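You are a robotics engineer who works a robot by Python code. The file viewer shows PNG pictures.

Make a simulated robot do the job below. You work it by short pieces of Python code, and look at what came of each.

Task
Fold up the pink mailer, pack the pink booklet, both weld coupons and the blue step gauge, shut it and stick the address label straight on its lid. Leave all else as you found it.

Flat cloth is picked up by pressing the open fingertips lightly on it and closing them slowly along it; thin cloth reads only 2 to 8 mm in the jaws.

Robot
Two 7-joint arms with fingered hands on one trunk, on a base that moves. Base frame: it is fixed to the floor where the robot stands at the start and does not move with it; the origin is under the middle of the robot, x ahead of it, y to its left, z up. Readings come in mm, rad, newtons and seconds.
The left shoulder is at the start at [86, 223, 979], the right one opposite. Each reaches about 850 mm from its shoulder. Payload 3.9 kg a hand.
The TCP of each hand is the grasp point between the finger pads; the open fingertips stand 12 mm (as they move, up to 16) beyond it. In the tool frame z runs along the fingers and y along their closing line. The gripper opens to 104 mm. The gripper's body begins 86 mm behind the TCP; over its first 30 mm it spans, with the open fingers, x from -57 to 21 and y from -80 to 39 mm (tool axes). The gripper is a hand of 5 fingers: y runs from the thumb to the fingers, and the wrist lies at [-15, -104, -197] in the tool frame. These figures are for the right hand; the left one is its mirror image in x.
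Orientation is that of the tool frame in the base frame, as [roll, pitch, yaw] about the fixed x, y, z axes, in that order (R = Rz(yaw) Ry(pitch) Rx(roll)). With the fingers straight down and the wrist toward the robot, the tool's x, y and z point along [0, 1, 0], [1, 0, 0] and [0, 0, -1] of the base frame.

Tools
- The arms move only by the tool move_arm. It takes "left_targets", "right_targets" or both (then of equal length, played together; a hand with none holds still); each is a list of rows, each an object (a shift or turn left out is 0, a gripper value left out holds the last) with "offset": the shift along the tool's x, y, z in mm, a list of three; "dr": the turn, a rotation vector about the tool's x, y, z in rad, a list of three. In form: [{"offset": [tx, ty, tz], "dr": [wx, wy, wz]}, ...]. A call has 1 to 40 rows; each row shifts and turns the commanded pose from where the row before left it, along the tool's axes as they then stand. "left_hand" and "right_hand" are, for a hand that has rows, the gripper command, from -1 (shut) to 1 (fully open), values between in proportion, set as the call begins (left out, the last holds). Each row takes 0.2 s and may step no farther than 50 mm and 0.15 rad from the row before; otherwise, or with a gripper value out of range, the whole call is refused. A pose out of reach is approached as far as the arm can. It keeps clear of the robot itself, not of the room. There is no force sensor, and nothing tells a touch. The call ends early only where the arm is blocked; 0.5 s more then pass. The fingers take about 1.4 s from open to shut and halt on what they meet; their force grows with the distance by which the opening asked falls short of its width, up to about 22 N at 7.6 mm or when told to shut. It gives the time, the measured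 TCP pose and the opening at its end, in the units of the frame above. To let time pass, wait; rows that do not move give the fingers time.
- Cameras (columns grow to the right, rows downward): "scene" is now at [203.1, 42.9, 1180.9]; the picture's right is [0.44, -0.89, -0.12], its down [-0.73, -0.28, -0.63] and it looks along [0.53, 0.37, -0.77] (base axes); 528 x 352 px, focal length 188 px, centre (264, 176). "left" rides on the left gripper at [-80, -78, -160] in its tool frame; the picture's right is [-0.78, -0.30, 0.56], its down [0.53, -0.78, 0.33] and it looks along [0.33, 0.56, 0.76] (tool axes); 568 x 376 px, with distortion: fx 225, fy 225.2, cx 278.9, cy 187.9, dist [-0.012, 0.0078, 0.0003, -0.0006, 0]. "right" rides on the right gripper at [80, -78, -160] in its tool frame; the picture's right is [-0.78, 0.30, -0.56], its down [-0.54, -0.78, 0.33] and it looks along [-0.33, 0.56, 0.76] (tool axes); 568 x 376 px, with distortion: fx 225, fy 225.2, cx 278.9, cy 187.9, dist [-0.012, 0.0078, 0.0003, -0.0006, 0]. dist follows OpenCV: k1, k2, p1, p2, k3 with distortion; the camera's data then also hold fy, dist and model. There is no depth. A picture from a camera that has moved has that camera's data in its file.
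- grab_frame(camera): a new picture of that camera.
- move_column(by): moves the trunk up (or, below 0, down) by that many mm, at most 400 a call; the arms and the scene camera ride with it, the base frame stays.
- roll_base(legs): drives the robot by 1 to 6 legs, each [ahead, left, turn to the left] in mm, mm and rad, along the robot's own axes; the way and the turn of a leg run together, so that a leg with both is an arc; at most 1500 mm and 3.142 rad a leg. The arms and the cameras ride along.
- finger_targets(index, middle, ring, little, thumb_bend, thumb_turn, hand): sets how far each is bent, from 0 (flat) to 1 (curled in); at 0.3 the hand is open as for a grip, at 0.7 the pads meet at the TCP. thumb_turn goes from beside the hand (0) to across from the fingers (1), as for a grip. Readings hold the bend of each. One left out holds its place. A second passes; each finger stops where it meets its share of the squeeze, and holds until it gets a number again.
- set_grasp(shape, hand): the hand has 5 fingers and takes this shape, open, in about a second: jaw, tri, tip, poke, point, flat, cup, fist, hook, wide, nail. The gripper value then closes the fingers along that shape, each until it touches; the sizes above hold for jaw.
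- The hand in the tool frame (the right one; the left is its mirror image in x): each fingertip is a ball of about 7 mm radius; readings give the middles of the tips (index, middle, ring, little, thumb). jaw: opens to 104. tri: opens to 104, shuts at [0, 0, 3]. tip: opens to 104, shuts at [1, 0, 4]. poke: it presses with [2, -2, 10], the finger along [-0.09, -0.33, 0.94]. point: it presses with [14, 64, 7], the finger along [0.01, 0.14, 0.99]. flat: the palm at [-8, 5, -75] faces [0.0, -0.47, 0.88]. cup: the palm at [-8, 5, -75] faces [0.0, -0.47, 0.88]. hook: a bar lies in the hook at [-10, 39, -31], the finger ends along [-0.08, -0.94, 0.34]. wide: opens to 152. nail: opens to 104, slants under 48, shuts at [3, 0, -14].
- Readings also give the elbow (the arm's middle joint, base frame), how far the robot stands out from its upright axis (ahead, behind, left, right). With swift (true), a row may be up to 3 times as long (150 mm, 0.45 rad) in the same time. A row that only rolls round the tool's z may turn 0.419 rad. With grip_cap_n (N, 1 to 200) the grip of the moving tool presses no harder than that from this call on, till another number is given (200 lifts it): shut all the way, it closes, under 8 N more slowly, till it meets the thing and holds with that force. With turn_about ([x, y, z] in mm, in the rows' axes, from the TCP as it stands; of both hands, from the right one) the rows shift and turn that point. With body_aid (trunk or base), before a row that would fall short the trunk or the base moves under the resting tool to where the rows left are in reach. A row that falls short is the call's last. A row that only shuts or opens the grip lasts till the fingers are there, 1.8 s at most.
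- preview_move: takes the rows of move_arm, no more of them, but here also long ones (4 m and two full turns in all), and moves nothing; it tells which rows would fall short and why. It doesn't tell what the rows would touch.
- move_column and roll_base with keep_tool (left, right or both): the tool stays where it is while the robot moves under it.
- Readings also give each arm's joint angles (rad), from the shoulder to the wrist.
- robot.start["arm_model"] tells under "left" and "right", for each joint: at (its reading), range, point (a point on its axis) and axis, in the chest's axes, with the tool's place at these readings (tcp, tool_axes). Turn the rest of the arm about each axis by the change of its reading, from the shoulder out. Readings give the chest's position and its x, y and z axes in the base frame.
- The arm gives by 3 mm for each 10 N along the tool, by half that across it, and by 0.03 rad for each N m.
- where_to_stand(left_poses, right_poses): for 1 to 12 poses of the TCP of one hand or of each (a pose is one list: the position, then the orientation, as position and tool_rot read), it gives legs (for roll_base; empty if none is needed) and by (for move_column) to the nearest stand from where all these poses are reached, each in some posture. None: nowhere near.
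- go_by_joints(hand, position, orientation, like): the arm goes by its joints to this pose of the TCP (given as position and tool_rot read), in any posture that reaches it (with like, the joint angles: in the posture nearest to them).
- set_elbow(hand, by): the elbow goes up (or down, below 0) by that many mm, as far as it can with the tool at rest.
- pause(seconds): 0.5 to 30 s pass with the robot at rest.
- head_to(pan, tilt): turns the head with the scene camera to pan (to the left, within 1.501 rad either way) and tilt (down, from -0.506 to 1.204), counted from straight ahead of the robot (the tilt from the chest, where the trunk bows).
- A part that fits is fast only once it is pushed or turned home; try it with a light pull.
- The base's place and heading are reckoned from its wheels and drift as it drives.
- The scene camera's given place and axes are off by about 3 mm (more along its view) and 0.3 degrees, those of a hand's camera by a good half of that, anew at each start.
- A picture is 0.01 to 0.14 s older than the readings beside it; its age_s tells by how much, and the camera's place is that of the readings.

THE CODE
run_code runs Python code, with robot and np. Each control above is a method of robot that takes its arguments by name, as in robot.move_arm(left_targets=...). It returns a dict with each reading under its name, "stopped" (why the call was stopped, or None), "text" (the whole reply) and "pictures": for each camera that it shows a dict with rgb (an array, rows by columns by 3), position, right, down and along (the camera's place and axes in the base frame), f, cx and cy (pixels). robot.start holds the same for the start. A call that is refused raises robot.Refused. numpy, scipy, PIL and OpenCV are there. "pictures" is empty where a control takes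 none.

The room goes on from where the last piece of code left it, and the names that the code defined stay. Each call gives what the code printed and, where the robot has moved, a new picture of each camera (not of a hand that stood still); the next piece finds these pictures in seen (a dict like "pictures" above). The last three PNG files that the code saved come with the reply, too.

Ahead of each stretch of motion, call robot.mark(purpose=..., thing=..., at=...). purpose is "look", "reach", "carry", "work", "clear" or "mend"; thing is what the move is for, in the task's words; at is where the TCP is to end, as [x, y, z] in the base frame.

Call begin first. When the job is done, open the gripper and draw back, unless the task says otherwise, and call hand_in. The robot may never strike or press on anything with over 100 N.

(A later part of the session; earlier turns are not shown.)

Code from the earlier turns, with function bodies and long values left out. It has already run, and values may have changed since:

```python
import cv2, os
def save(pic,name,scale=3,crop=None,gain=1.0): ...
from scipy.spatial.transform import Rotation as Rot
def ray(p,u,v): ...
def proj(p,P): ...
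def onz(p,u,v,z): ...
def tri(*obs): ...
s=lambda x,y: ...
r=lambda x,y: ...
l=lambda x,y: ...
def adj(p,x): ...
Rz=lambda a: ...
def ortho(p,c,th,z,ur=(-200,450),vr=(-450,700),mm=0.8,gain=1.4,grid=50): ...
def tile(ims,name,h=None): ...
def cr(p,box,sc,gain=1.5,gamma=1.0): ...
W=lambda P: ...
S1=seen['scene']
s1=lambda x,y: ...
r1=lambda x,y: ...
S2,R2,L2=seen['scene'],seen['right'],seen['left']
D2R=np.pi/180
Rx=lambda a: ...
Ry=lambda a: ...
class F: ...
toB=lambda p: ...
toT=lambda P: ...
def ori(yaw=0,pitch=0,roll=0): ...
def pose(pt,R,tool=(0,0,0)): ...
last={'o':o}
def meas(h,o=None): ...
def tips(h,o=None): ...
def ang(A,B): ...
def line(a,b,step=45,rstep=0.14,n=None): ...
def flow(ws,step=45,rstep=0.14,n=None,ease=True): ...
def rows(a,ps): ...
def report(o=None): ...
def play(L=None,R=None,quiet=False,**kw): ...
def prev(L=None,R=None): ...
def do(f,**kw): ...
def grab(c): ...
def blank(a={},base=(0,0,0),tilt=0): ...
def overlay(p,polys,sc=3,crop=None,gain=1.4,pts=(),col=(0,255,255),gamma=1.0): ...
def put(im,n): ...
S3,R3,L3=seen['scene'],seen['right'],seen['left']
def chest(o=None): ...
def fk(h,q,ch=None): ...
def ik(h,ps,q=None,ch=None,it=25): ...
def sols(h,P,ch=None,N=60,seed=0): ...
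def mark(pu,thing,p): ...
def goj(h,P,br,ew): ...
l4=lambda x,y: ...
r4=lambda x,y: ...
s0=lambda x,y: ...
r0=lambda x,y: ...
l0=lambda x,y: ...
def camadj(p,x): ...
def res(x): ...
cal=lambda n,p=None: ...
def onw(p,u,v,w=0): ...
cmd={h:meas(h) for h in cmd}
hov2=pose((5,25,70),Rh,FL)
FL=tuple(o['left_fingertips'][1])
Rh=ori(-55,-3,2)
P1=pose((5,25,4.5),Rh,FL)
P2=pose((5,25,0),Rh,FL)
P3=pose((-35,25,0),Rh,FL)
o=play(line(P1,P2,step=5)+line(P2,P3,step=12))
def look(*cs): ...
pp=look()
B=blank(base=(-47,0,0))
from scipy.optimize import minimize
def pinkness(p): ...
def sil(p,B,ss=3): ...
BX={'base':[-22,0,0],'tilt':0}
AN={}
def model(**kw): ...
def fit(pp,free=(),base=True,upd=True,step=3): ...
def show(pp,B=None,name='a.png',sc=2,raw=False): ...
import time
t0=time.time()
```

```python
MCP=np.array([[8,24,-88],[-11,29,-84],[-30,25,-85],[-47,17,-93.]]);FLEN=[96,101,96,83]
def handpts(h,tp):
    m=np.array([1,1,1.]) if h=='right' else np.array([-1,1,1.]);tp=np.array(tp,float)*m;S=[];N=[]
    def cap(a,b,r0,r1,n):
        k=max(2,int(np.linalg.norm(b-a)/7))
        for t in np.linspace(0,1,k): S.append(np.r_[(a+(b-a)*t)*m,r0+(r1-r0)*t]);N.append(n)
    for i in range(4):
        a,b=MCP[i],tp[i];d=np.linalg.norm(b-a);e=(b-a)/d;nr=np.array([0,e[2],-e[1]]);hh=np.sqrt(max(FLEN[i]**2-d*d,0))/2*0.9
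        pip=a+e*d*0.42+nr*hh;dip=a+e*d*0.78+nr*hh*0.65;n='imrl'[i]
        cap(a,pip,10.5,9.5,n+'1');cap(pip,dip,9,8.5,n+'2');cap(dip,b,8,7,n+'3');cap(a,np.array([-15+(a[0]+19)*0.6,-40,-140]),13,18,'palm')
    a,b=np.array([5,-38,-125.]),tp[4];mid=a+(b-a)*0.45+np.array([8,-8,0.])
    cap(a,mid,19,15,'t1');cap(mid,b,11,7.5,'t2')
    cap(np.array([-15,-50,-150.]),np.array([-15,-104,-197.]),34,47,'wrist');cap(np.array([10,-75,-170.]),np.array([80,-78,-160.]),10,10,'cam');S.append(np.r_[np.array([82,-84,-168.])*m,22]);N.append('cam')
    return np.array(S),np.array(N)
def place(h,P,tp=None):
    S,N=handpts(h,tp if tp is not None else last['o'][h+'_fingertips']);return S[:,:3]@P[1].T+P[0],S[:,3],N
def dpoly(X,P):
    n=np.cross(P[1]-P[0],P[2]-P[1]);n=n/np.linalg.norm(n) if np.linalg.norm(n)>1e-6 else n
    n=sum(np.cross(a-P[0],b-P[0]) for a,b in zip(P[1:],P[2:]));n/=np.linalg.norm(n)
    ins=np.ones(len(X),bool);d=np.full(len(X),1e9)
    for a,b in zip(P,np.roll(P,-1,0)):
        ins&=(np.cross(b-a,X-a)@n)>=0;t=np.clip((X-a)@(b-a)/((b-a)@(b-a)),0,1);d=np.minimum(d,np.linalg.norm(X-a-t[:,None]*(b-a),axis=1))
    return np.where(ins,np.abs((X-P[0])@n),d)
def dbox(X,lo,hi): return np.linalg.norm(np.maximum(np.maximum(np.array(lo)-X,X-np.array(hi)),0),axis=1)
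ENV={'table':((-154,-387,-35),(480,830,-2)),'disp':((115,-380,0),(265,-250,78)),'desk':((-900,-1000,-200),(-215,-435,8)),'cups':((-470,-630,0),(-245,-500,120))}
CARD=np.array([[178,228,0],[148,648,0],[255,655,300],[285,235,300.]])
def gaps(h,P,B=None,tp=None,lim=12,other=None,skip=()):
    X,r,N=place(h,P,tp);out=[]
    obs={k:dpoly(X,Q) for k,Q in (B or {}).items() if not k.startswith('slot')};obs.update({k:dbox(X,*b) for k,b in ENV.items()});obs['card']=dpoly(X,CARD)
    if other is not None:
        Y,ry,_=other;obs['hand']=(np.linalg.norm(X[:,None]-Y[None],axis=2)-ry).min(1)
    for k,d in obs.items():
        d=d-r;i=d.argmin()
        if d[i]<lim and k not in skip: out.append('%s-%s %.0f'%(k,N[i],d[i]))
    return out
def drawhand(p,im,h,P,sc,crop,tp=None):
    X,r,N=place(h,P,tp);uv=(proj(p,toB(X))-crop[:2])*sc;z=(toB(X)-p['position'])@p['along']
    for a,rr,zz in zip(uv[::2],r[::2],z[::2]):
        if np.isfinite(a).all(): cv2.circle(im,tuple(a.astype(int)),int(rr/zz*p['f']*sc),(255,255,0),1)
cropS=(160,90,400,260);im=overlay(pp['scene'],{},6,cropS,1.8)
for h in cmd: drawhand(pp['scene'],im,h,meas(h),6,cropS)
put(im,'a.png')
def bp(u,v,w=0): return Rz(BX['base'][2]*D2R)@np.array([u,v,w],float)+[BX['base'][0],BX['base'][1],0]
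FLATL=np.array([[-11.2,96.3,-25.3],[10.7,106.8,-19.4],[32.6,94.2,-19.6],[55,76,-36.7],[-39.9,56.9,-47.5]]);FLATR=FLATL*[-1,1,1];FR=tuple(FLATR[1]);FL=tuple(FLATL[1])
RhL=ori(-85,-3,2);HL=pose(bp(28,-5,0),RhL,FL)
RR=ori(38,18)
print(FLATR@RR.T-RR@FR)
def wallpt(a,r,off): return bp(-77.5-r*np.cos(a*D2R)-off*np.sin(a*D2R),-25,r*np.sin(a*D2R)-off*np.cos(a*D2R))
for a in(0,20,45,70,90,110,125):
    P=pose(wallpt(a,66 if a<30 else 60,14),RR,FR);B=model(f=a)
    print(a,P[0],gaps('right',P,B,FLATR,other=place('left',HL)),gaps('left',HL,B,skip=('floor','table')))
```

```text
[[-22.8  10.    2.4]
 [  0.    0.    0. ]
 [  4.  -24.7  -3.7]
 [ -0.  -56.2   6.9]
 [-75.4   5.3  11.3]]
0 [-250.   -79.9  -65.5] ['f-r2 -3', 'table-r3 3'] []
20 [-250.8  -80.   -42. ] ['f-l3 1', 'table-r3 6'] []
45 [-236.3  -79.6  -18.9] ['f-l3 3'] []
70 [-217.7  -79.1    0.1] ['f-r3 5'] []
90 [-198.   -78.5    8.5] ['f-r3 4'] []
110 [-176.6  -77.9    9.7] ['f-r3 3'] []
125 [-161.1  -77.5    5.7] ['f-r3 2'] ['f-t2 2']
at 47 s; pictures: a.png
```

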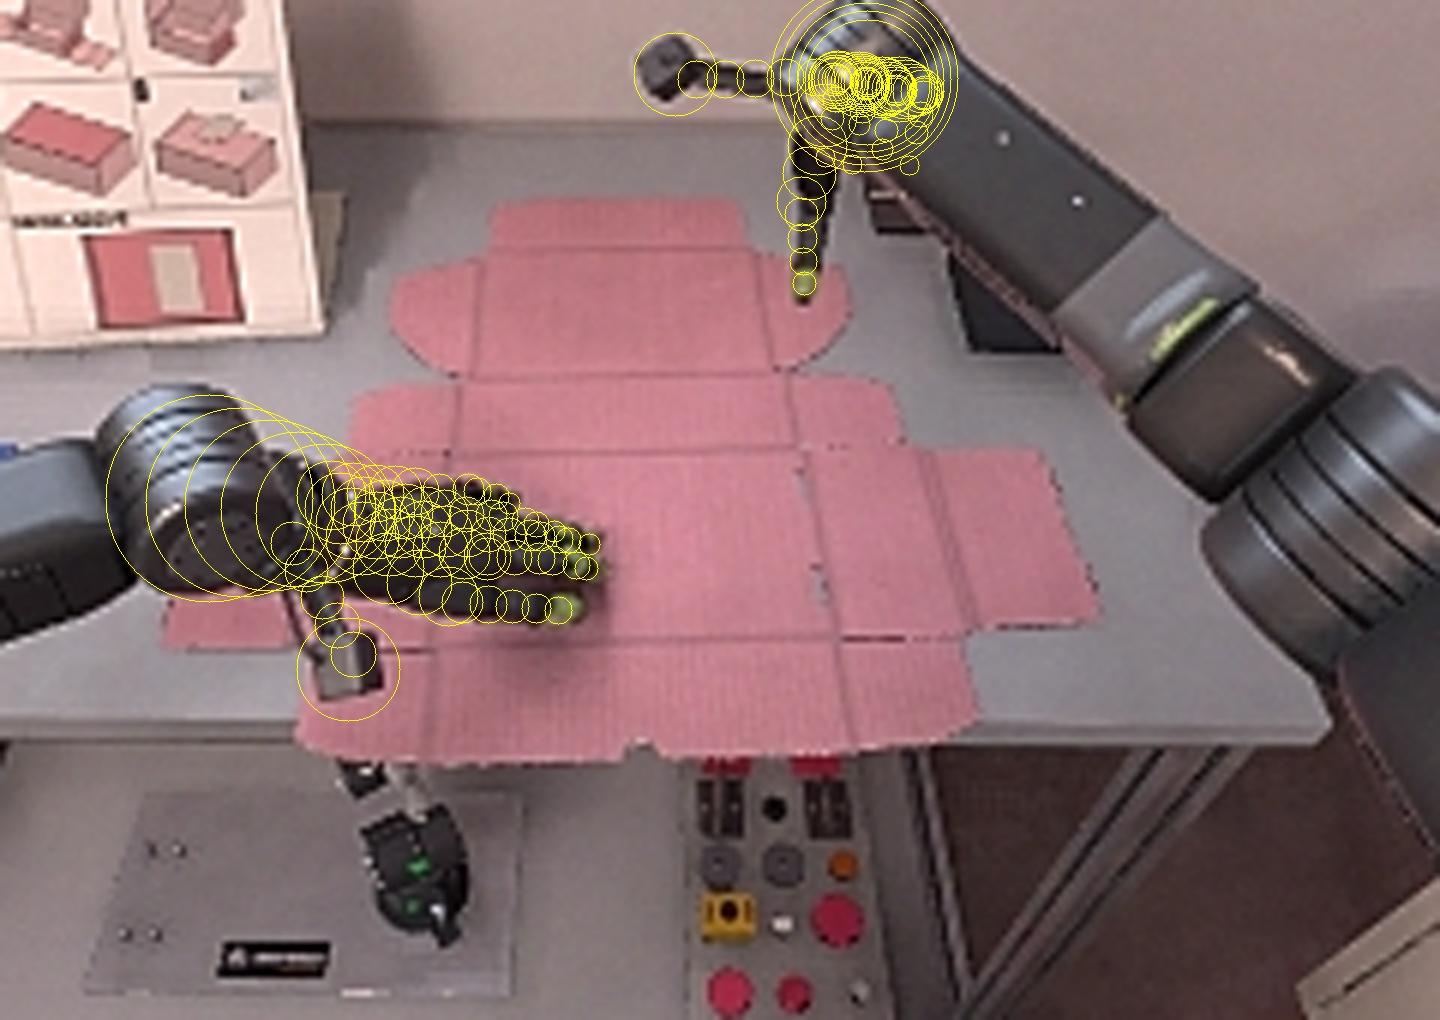

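```python
pre=pose(wallpt(0,100,26),RR,FR);under=pose(wallpt(0,68,25),RR,FR)
Rp=flow([cmd['right'],pose((-40,-150,130),ori(15,12),FR),pose((-195,-60,45),ori(34,17),FR),pre],step=42)
Rp+=line(pre,under,step=14)
up=(cmd['left'][0]+[0,0,16],cmd['left'][1])
Lp=flow([cmd['left'],up,(HL[0]+[0,0,16],HL[1]),HL],step=14)
prev(Lp,Rp)
n=max(len(Lp),len(Rp))
for i in range(0,len(Rp),1):
    g=gaps('right',Rp[i],model(),FLATR,other=place('left',Lp[min(i,len(Lp)-1)]),lim=20)
    if g: print(i,g)
print([(np.round(q,2).tolist(),p[3]) for q,e,p in ik('right',Rp)][-1])
```

```text
right hand would fall short: row 12, 13 (row 12: joint 4 at its end (1 is at the shoulder); short by 39.0 mm and 0.052 rad; another posture of the arm reaches the last pose; with body_aid the robot looks for a place from which the rows are in reach)
left fingertips at the last pose, as now bent (base frame): [[479.0, 139.0, 888.0], [504.0, 140.0, 884.0], [517.0, 160.0, 884.0], [530.0, 186.0, 904.0], [436.0, 160.0, 911.0]]
right fingertips at the last pose, as now bent (base frame): [[299.0, 5.0, 833.0], [318.0, 1.0, 828.0], [330.0, -15.0, 831.0], [339.0, -37.0, 842.0], [252.0, -86.0, 789.0]]
15 ['f-r3 16']
17 ['f-l3 17']
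18 ['f-l2 10', 'table-r3 16']
19 ['f-l2 1', 'table-r3 5']
([0.3, 0.91, -1.25, 2.21, -0.23, -0.71, 1.0], array([-472.3, -468.6,  140.6]))
at 47 s; pictures: scene
```

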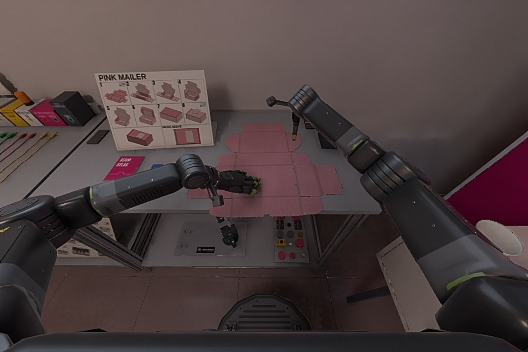

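```python
tile([cr(R2,(300,260,400,370),6,1.5),cr(pp['scene'],(428,190,528,300),6,1.6),cr(S3,(428,220,528,330),6,1.6)],'a.png')
```

```text
at 47 s; pictures: a.png
```

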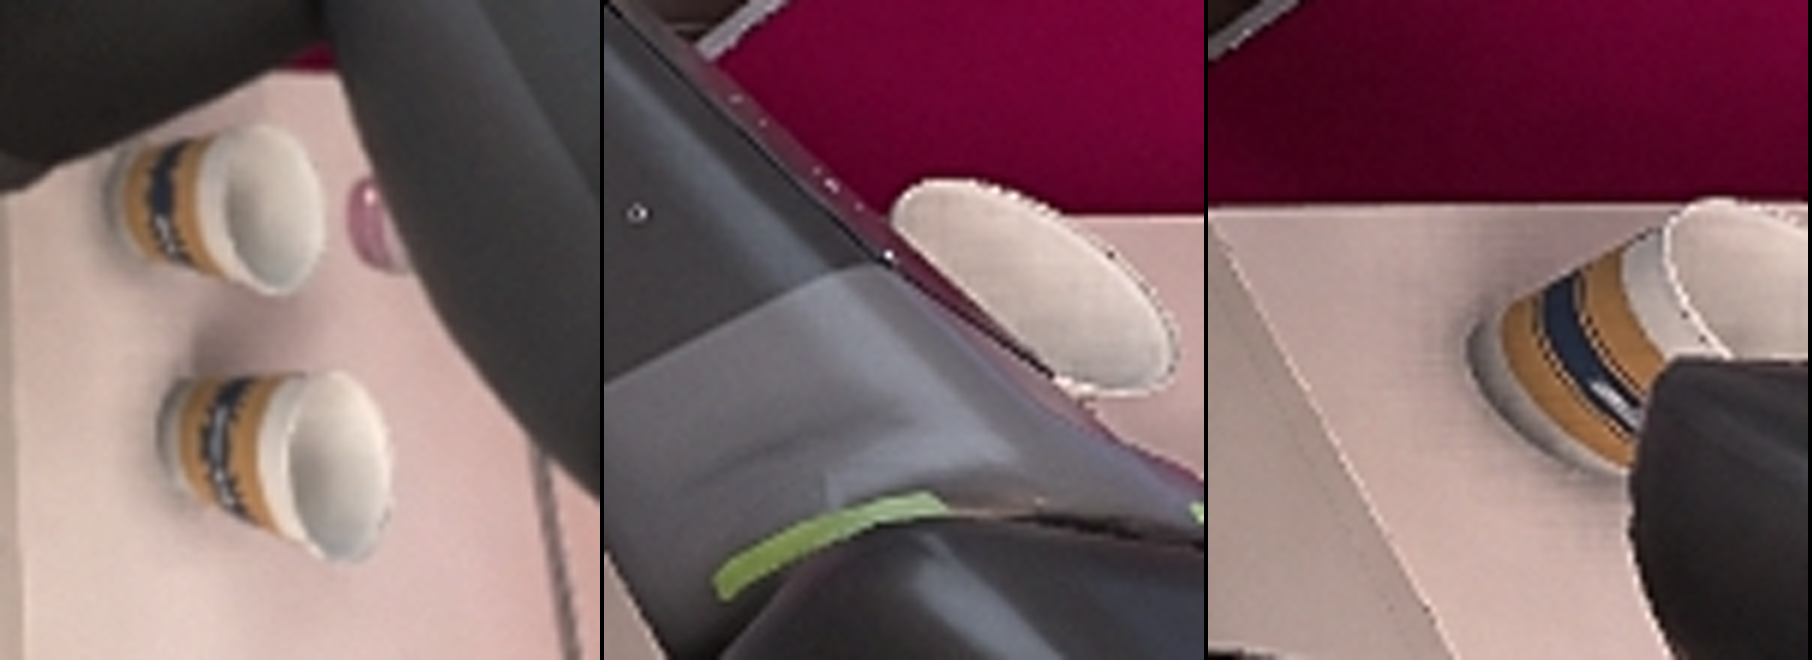

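```python
X_,e=tri((R2,300+262/6,260+210/6),(pp['scene'],428+(1035-604)/6,190+287/6),(S1,1548/3,283/3));print(toT(X_),e)
print(onw(R2,300+330/6,260+465/6,toT(X_)[2]))
for yaw,v0 in((38,-25),(50,-25),(38,20),(28,-10)):
    RR=ori(yaw,18)
    wp=lambda a,r,off:wallpt(a,r,off)+[0,v0+25,0]
    pre=pose(wp(0,96,26),RR,FR);under=pose(wp(0,68,25),RR,FR)
    Rp=flow([cmd['right'],pose((-20,-130,85),ori(10,5),FR),pose((-150,v0-35,30),ori(yaw-3,8),FR),pose(wp(0,100,-5),ori(yaw,13),FR),pre],step=42)+line(pre,under,step=14)
    arc=[pose(wp(a,62,11),RR,FR) for a in range(10,126,10)]
    print(yaw,v0);prev(R=Rp+arc)
    r_=ik('right',Rp+arc);print('  max q4',max(q[3] for q,e,p in r_).round(2),'elbow',r_[len(Rp)-1][2][3],r_[-1][2][3],'wrist',r_[len(Rp)-1][2][5])
```

```text
[-295.8 -558.1  109.9] [5.3 6.1 4.5]
[-419.2 -583.6  109.9]
38 -25
every row is in reach
right fingertips at the last pose, as now bent (base frame): [[381.0, 39.0, 917.0], [400.0, 35.0, 912.0], [411.0, 19.0, 915.0], [420.0, -3.0, 926.0], [334.0, -52.0, 873.0]]
  max q4 2.43 elbow [-470.3 -469.   141.9] [-408.8 -462.1  164.9] wrist [-369.  -190.4   79. ]
50 -25
every row is in reach
right fingertips at the last pose, as now bent (base frame): [[393.0, 29.0, 917.0], [412.0, 29.0, 912.0], [427.0, 16.0, 915.0], [440.0, -3.0, 926.0], [366.0, -69.0, 873.0]]
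  max q4 2.37 elbow [-460.5 -486.9  169.8] [-399.7 -481.5  202.4] wrist [-331.2 -228.3   79. ]
38 20
every row is in reach
right fingertips at the last pose, as now bent (base frame): [[366.0, 81.0, 917.0], [384.0, 77.0, 912.0], [396.0, 61.0, 915.0], [405.0, 39.0, 926.0], [318.0, -10.0, 874.0]]
  max q4 2.4 elbow [-451.3 -435.1  112.9] [-389.9 -423.8  135.2] wrist [-369.  -145.4   79. ]
28 -10
every row is in reach
right fingertips at the last pose, as now bent (base frame): [[369.0, 63.0, 917.0], [386.0, 56.0, 912.0], [395.0, 38.0, 915.0], [400.0, 15.0, 926.0], [306.0, -18.0, 873.0]]
  max q4 2.44 elbow [-466.4 -431.5  104.6] [-410.4 -415.8  115. ] wrist [-393.9 -138.4   79. ]
at 47 s; pictures: scene
```

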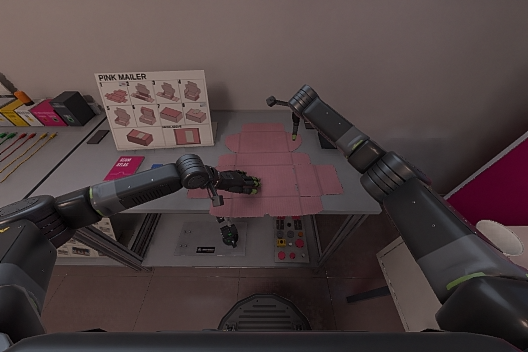

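```python
ENV['cups']=((-462,-630,0),(-253,-515,112))
RR=ori(38,18);v0=10
wp=lambda a,r,off:wallpt(a,r,off)+[0,v0+25,0]
pre=pose(wp(0,96,26),RR,FR);under=pose(wp(0,68,25),RR,FR)
mark('reach','pink mailer',under)
o=do('set_grasp',shape='flat',hand='right')
Rp=flow([cmd['right'],pose((-10,-120,90),ori(10,5),FR),pose((-150,v0-45,32),ori(35,8),FR),pose(wp(0,102,-3),ori(38,13),FR),pre],step=42)
for i in range(len(Rp)):
    g=gaps('right',Rp[i],model(),FLATR,other=place('left',Lp[min(i,len(Lp)-1)]),lim=15)
    if g: print(i,g)
o=play(Lp,Rp);print(tips('left'));print(tips('right'))
pp=look();fit(pp);show(pp)
```

```text
13 ['f-r3 12']
left tcp [-17.2  99.7 -11.6] err [-0.5 -1.8  2.6] rot err 0.014 w 96.0 elbow [-267.7  365.7  225.1] q [1.145, 0.494, -1.3, 1.182, 1.672, -1.065, -0.984]
right tcp [-279.8  -44.8  -78.1] err [ 0.2  0.9 -0.6] rot err 0.008 w 0.1 elbow [-475.2 -445.3  119.8] q [0.269, 0.819, -1.302, 2.236, -0.309, -0.815, 1.004]
t 52.7 stopped None ["left joints allow a turn about the tool's z of: [0.873, -3.665]", "right joints allow a turn about the tool's z of: [1.222, -1.396]"]
[[-20.8   1.9   9.5]
 [  2.   -7.3   4.3]
 [ 23.8   4.3  10.1]
 [ 42.9  27.3  24.3]
 [-53.6  37.7  32.1]]
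[[-221.2   16.3  -25.7]
 [-198.7    5.2  -26.8]
 [-192.2  -18.1  -25.9]
 [-198.4  -50.5  -20.7]
 [-274.2   11.4  -15.8]]
base [-27.6  -1.1   1.4] tilt 0 {}
at 53 s; pictures: scene, right, left, a.png
```

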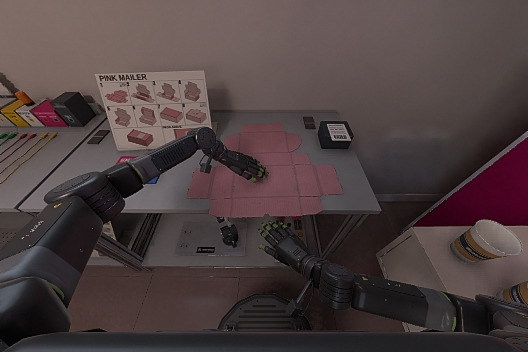

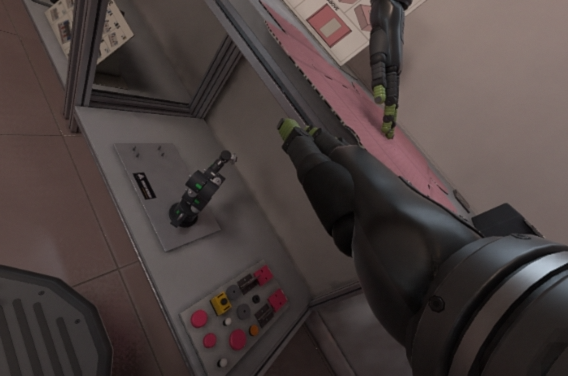

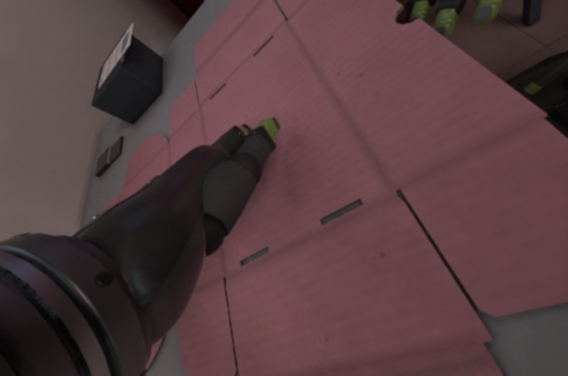

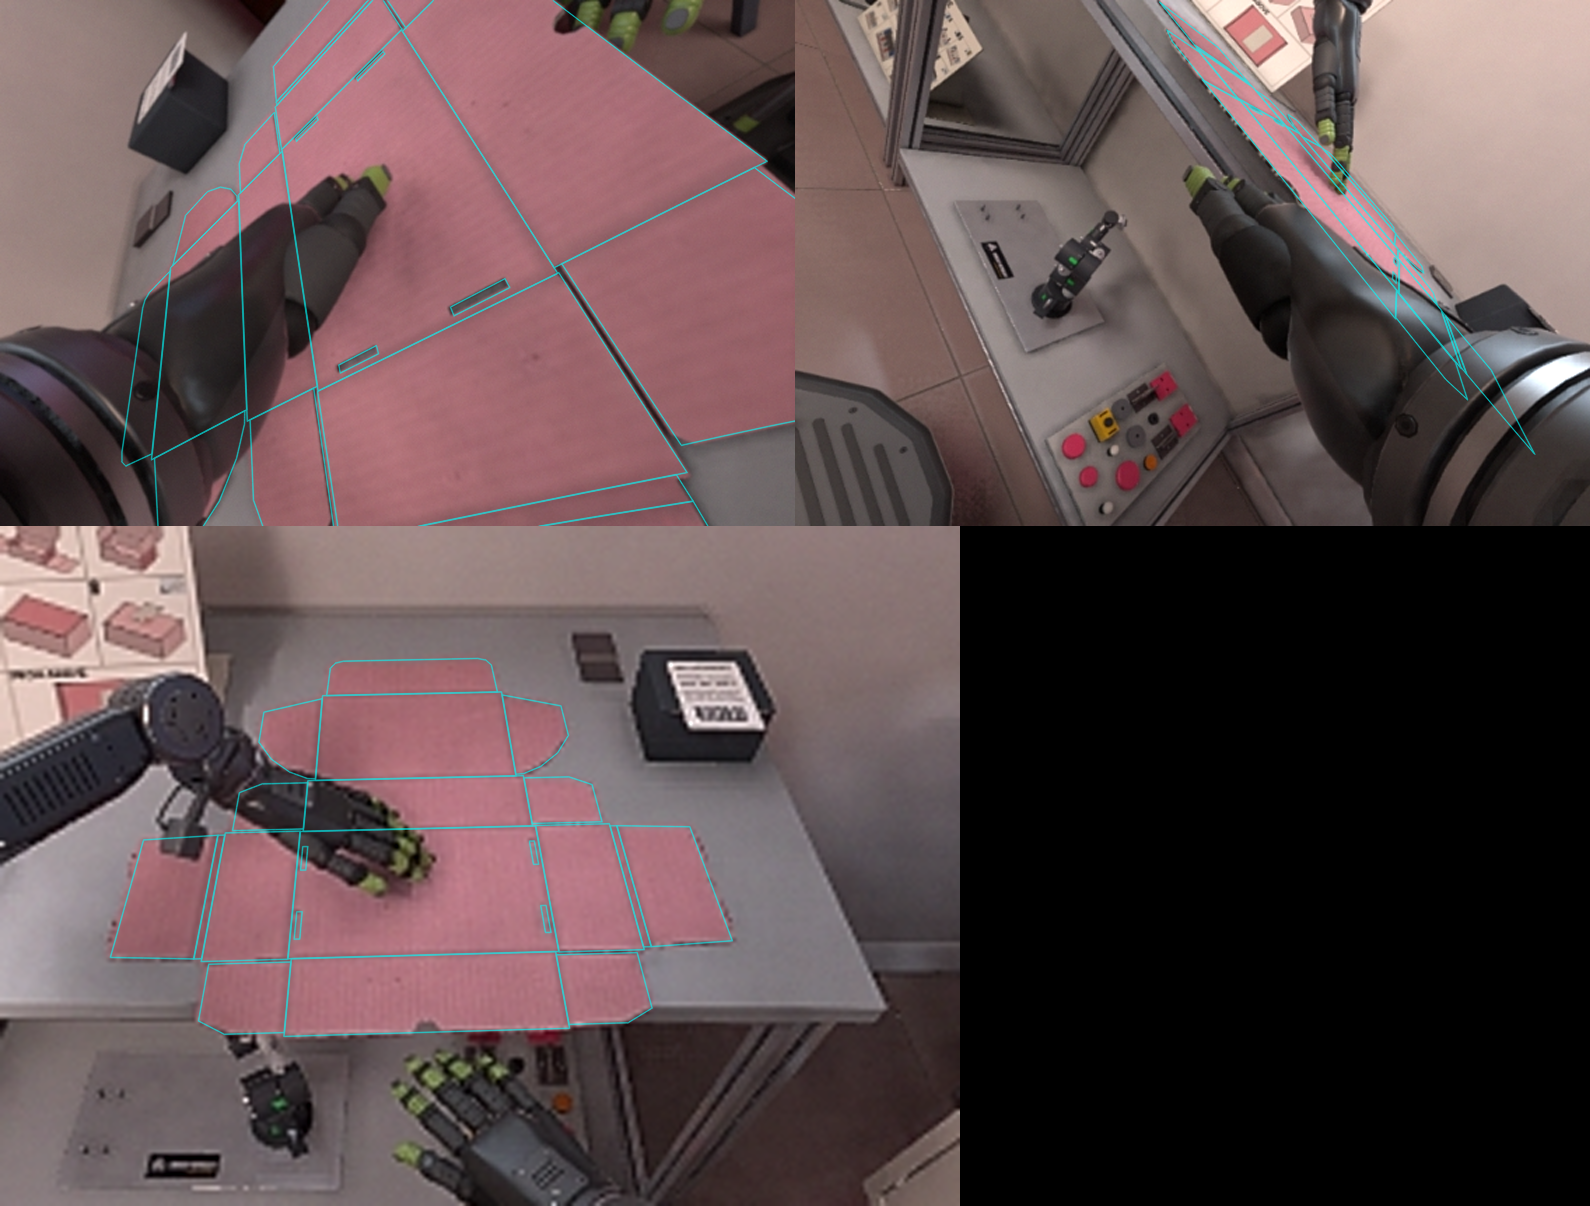

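```python
under=pose(wp(0,68,25),RR,FR)
Rp=line(cmd['right'],under,step=14)+[pose(wp(a,r,off),RR,FR) for a,r,off in[(0,68,17),(5,68,14),(13,66,13),(22,63,12),(31,61,11),(40,60,11),(50,60,11)]]
mark('work','pink mailer',Rp[-1])
o=play(R=Rp);print(tips('right'))
AN['f']=50;pp=look();fit(pp,['f']);show(pp)
```

```text
left tcp [-16.   99.2  -7.3] err [ 0.8 -2.4  6.9] rot err 0.038 w 0.0 elbow [-271.   366.8  226.3] q [1.141, 0.501, -1.286, 1.185, 1.688, -1.058, -0.991]
right tcp [-236.8  -44.1  -13.8] err [-3.5  0.5 -1.2] rot err 0.004 w 0.1 elbow [-432.1 -446.3  138.8] q [0.482, 0.826, -1.267, 2.332, -0.021, -0.934, 0.909]
t 55.0 stopped None ["right joints allow a turn about the tool's z of: [1.745, -1.047]"]
[[-178.5   16.9   39.1]
 [-155.9    5.8   38.1]
 [-149.7  -16.3   39.2]
 [-156.3  -49.1   40.2]
 [-231.5   12.1   48.6]]
base [-36.6   0.6  -0.3] tilt 0 {'f': 34.8}
at 55 s; pictures: scene, right, left, a.png
```

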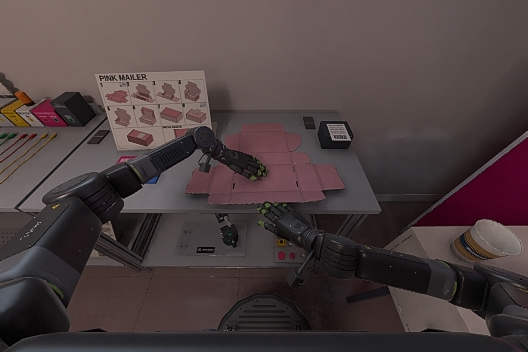

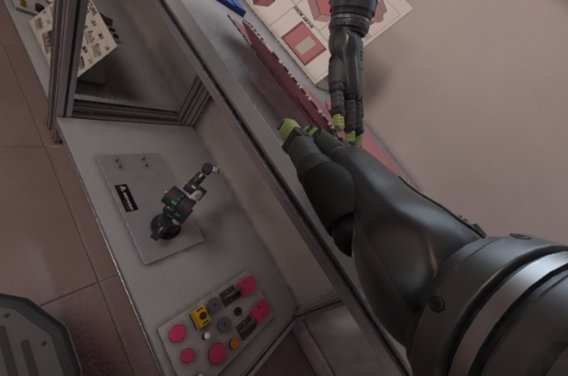

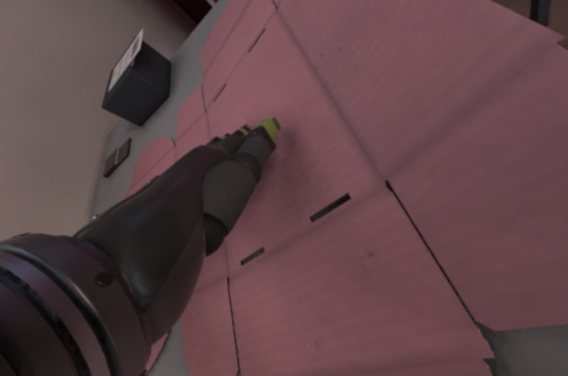

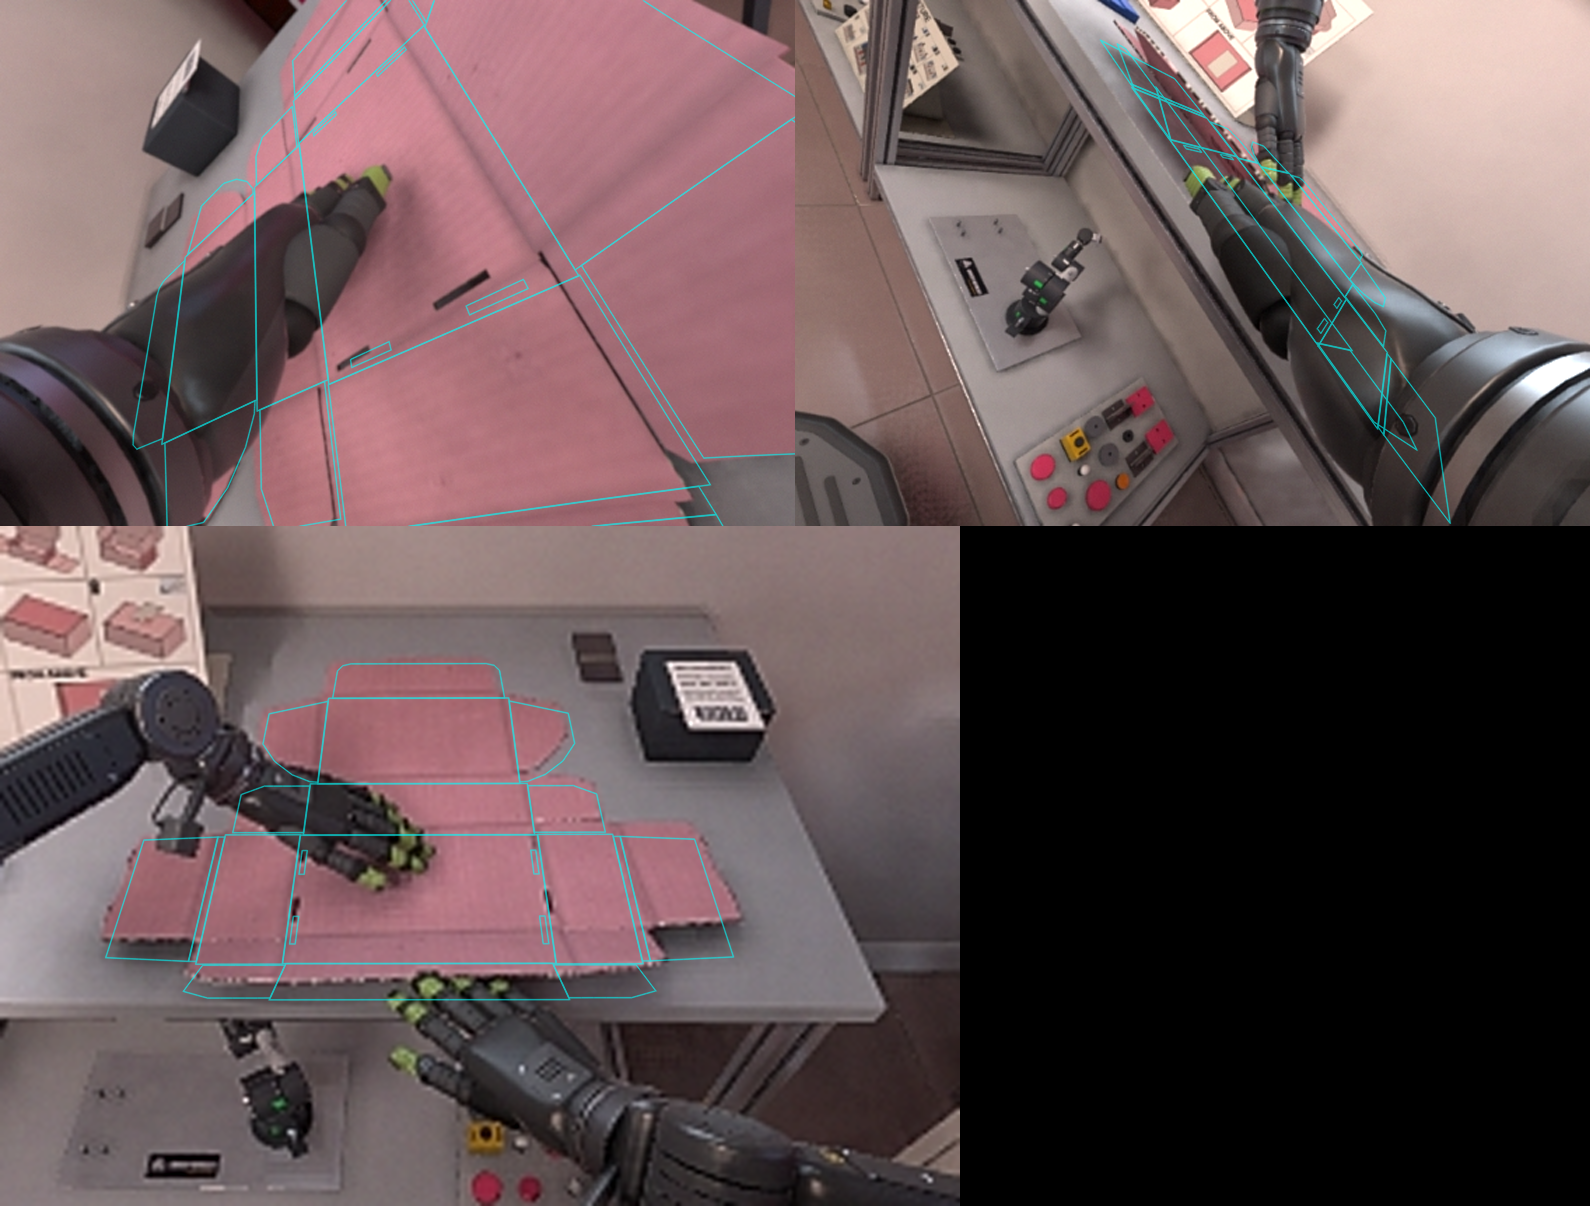

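```python
blank0=blank
def blank(a={},base=(0,0,0),tilt=0):
    fl=a.get('fl',0)
    if not fl: return blank0(a,base,tilt)
    B=blank0({**a,'b':a.get('b',0)+fl});Rm=Ry(fl*D2R);pv=np.array([77.5,0,0]);Rb=Rz(base[2]*D2R)
    return {k:((P-pv)@Rm.T+pv)@Rb.T+[base[0],base[1],0] for k,P in B.items()}
BX['base']=[-27.6,-1.1,1.4];AN.update(f=25,fl=10)
fit(pp,['f','fl']);show(pp);print(tips('left'),last['o']['left_fingertips'])
```

```text
base [-24.7  -0.1   1.9] tilt 0 {'f': 15.4, 'fl': 10.3}
[[-18.8  -0.3  16.8]
 [  3.7  -7.2  12.2]
 [ 25.8   4.6  16.7]
 [ 44.7  28.1  30.3]
 [-51.9  37.8  37.8]] [[-11.4, 98.3, -26.1], [10.1, 107.4, -20.8], [33.4, 97.8, -24.2], [55.0, 76.0, -36.7], [-39.9, 56.9, -47.5]]
at 55 s; pictures: a.png
```

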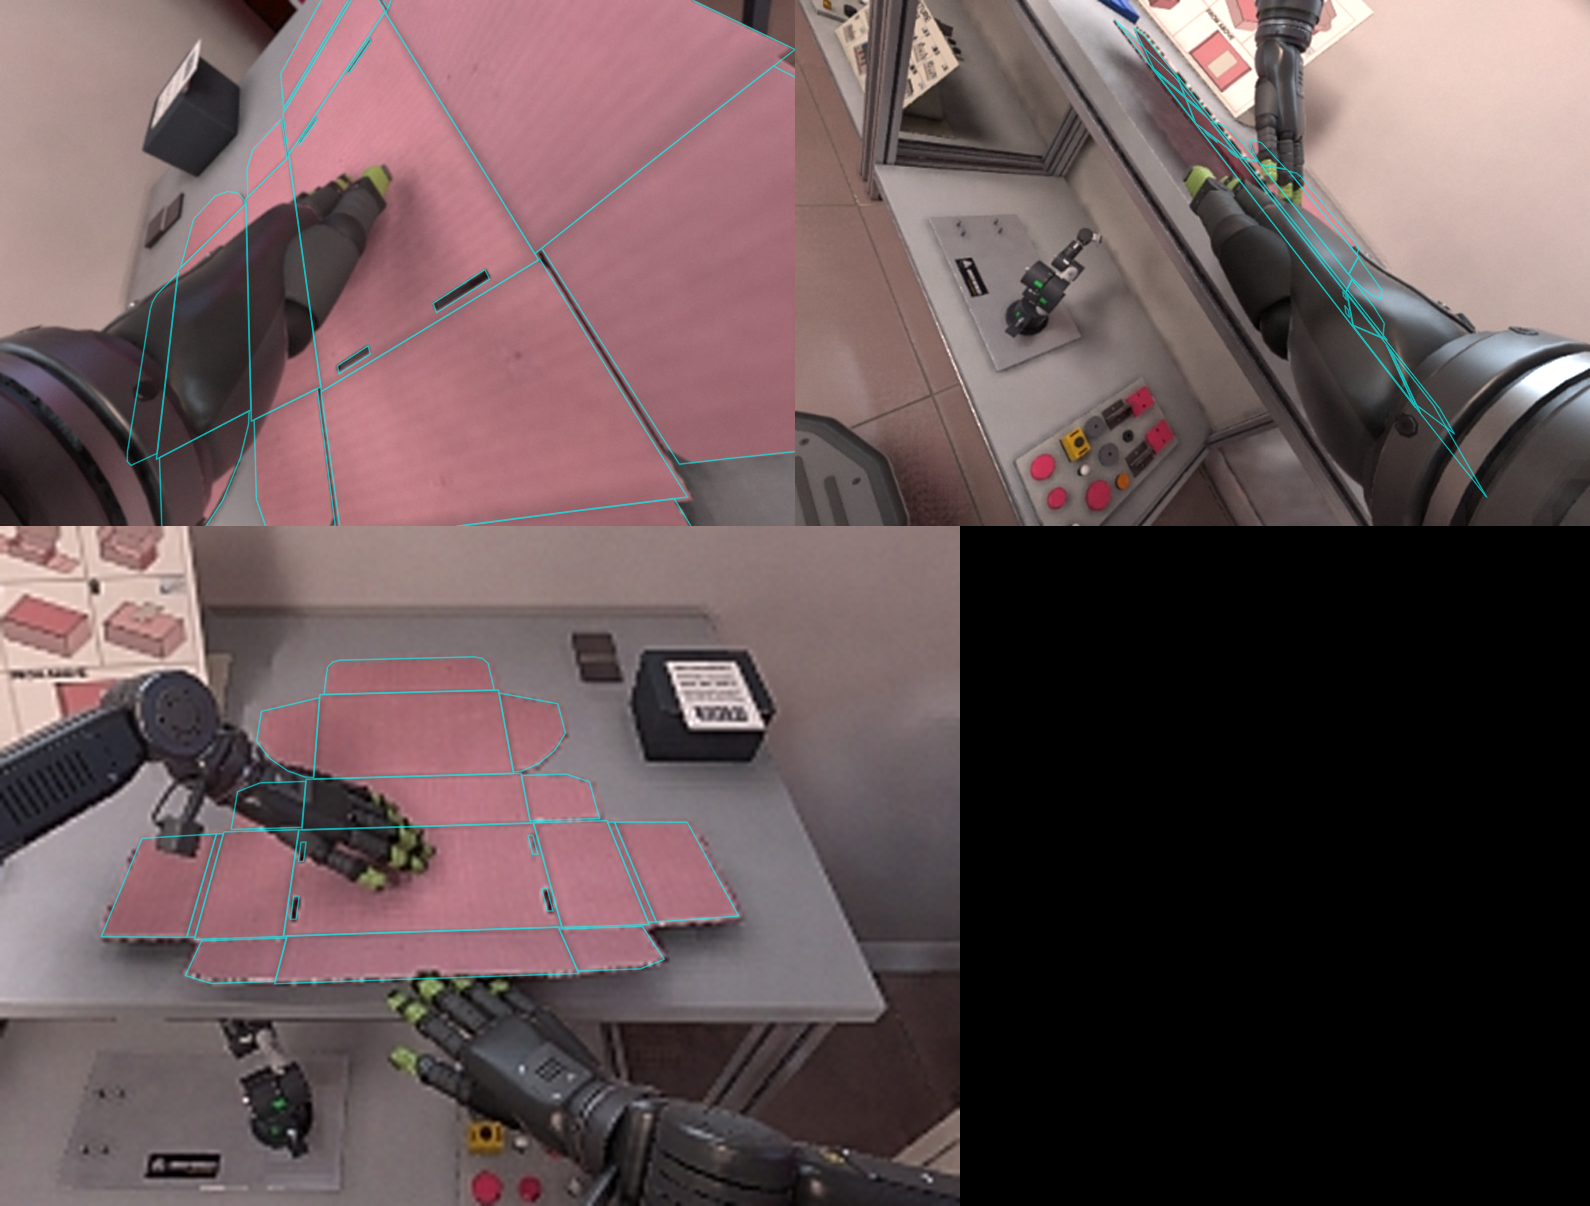

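```python
HL2=(cmd['left'][0]+[-35,0,-1],cmd['left'][1])
mark('work','pink mailer',HL2)
o=play(L=line(cmd['left'],HL2,step=9));print(tips('left'));print(tips('right'))
AN.update(f=40,fl=3);pp=look();fit(pp,['f','fl']);show(pp)
```

```text
left tcp [-46.1  99.3  -7.2] err [ 5.6 -2.3  8. ] rot err 0.056 w 0.0 elbow [-283.1  395.1  227.7] q [1.124, 0.595, -1.323, 1.379, 1.644, -0.988, -0.859]
right tcp [-236.7  -44.   -13.2] err [-3.5  0.6 -0.6] rot err 0.006 w 0.1 elbow [-428.9 -446.   140.7] q [0.482, 0.829, -1.269, 2.335, -0.021, -0.934, 0.906]
t 56.4 stopped None ["left joints allow a turn about the tool's z of: [2.094, -3.665]"]
[[-51.   -0.7  22.5]
 [-18.   -5.9  13.3]
 [ -2.1   5.9  17.7]
 [ 16.2  30.   31.3]
 [-80.7  37.3  38.1]]
[[-178.6   17.3   39.5]
 [-156.     6.2   38.5]
 [-150.1  -16.4   37.8]
 [-156.2  -48.7   40.8]
 [-231.6   12.4   49.1]]
base [-45.2   2.1   3.6] tilt 0 {'f': 18.6, 'fl': 11.9}
at 56 s; pictures: scene, left, a.png
```

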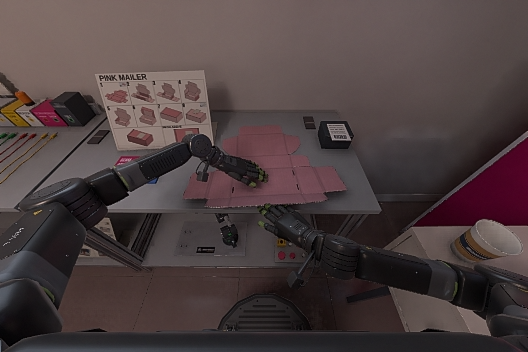

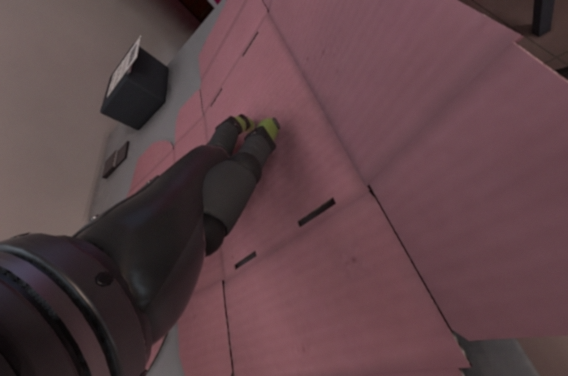

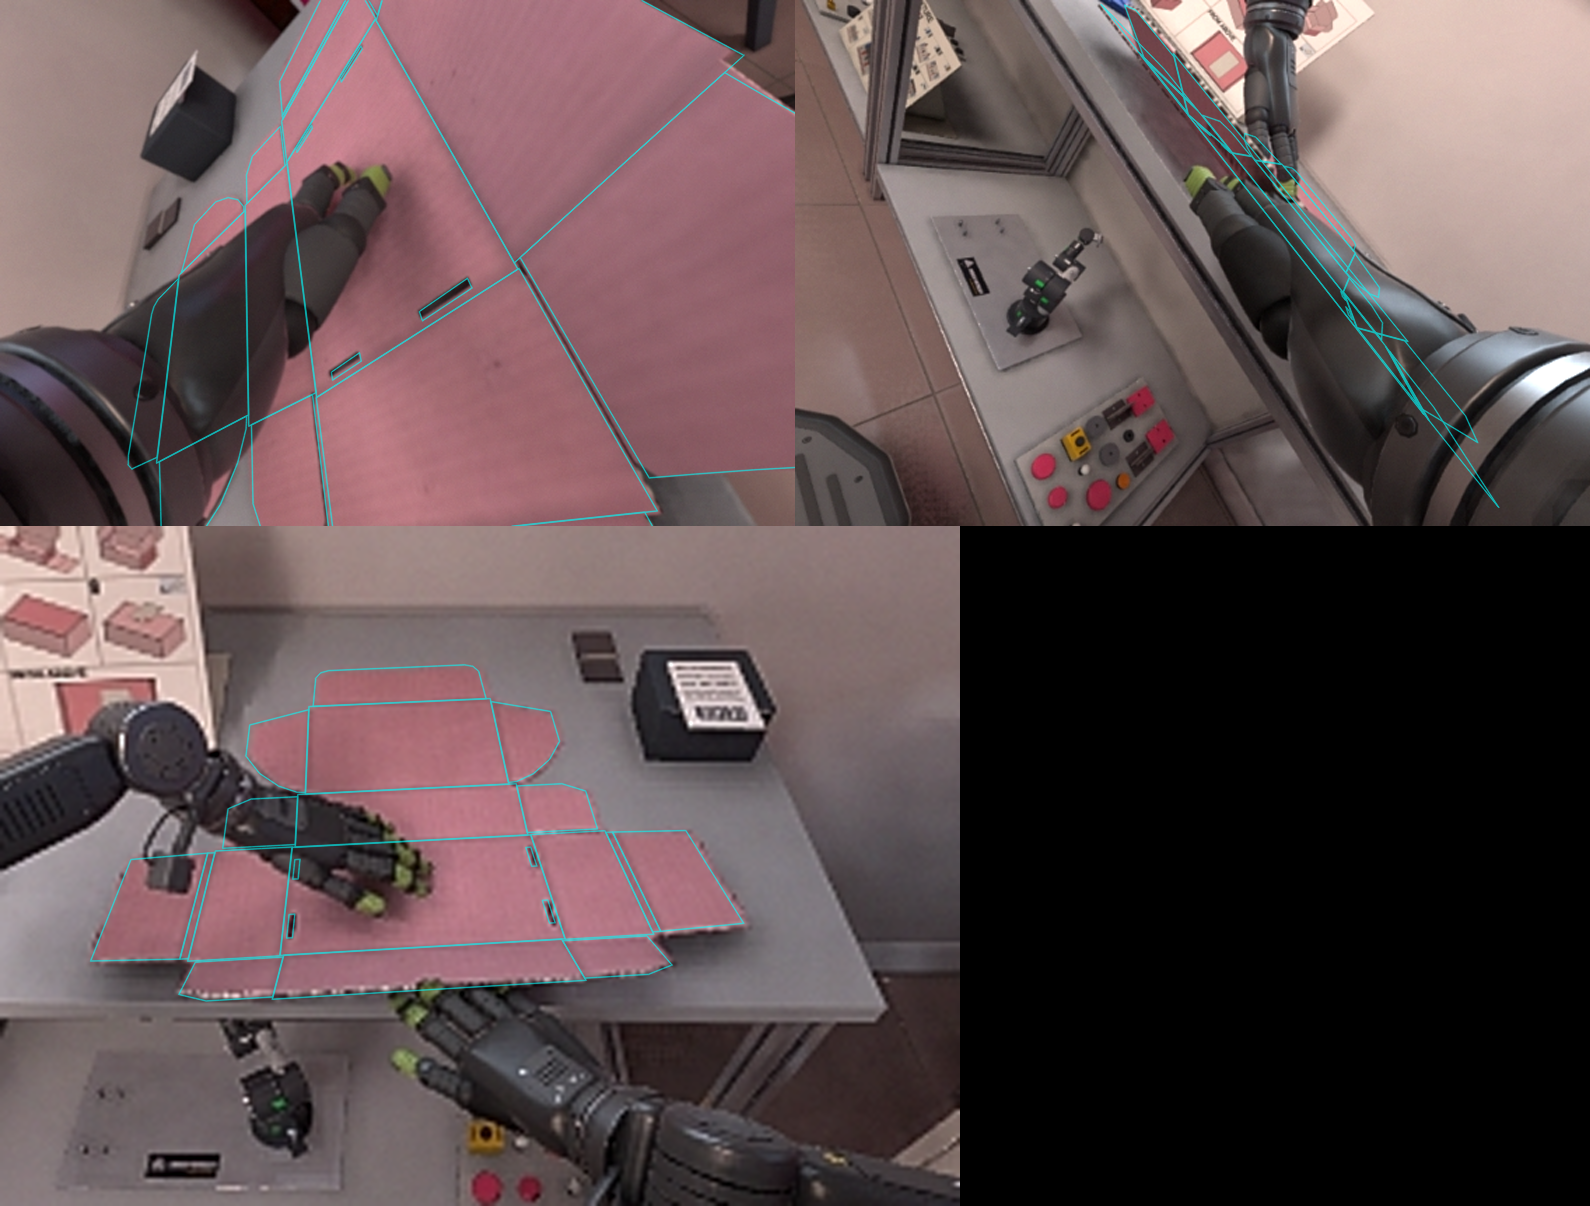

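```python
HL3=(cmd['left'][0]+[4,-1,-11],cmd['left'][1])
RR=ori(40,18)
Rn=pose(wp(58,62,11),RR,FR);print(Rn[0]-cmd['right'][0])
o=play(line(cmd['left'],HL3,n=5),line(cmd['right'],Rn,n=5));print(tips('left'));print(tips('right'))
AN.update(f=45,fl=3);pp=look();fit(pp,['f','fl']);show(pp)
```

```text
[-9.9 -4.   7.9]
left tcp [-43.7  94.8 -11.5] err [ 4.1 -5.8 14.7] rot err 0.083 w 0.0 elbow [-283.   389.8  222.4] q [1.105, 0.583, -1.304, 1.344, 1.676, -0.977, -0.916]
right tcp [-244.9  -48.3   -6.3] err [-1.7  0.3 -1.6] rot err 0.013 w 0.1 elbow [-432.9 -454.3  145.2] q [0.492, 0.862, -1.269, 2.365, 0.019, -0.918, 0.892]
t 58.2 stopped None ["left joints allow a turn about the tool's z of: [1.571, -3.84]", "right joints allow a turn about the tool's z of: [1.745, -1.047]"]
[[-44.3  -2.6  16.2]
 [-24.  -10.2  12.1]
 [ -0.5   2.   16.7]
 [ 17.9  26.4  29.6]
 [-79.   34.6  35.6]]
[[-187.6   14.4   45.7]
 [-164.8    3.9   44.5]
 [-158.9  -20.1   42.8]
 [-163.4  -51.7   48.8]
 [-240.3    8.2   55.9]]
base [-50.9  -2.4   4.2] tilt 0 {'f': 23.4, 'fl': 12.0}
at 58 s; pictures: scene, right, left, a.png
```

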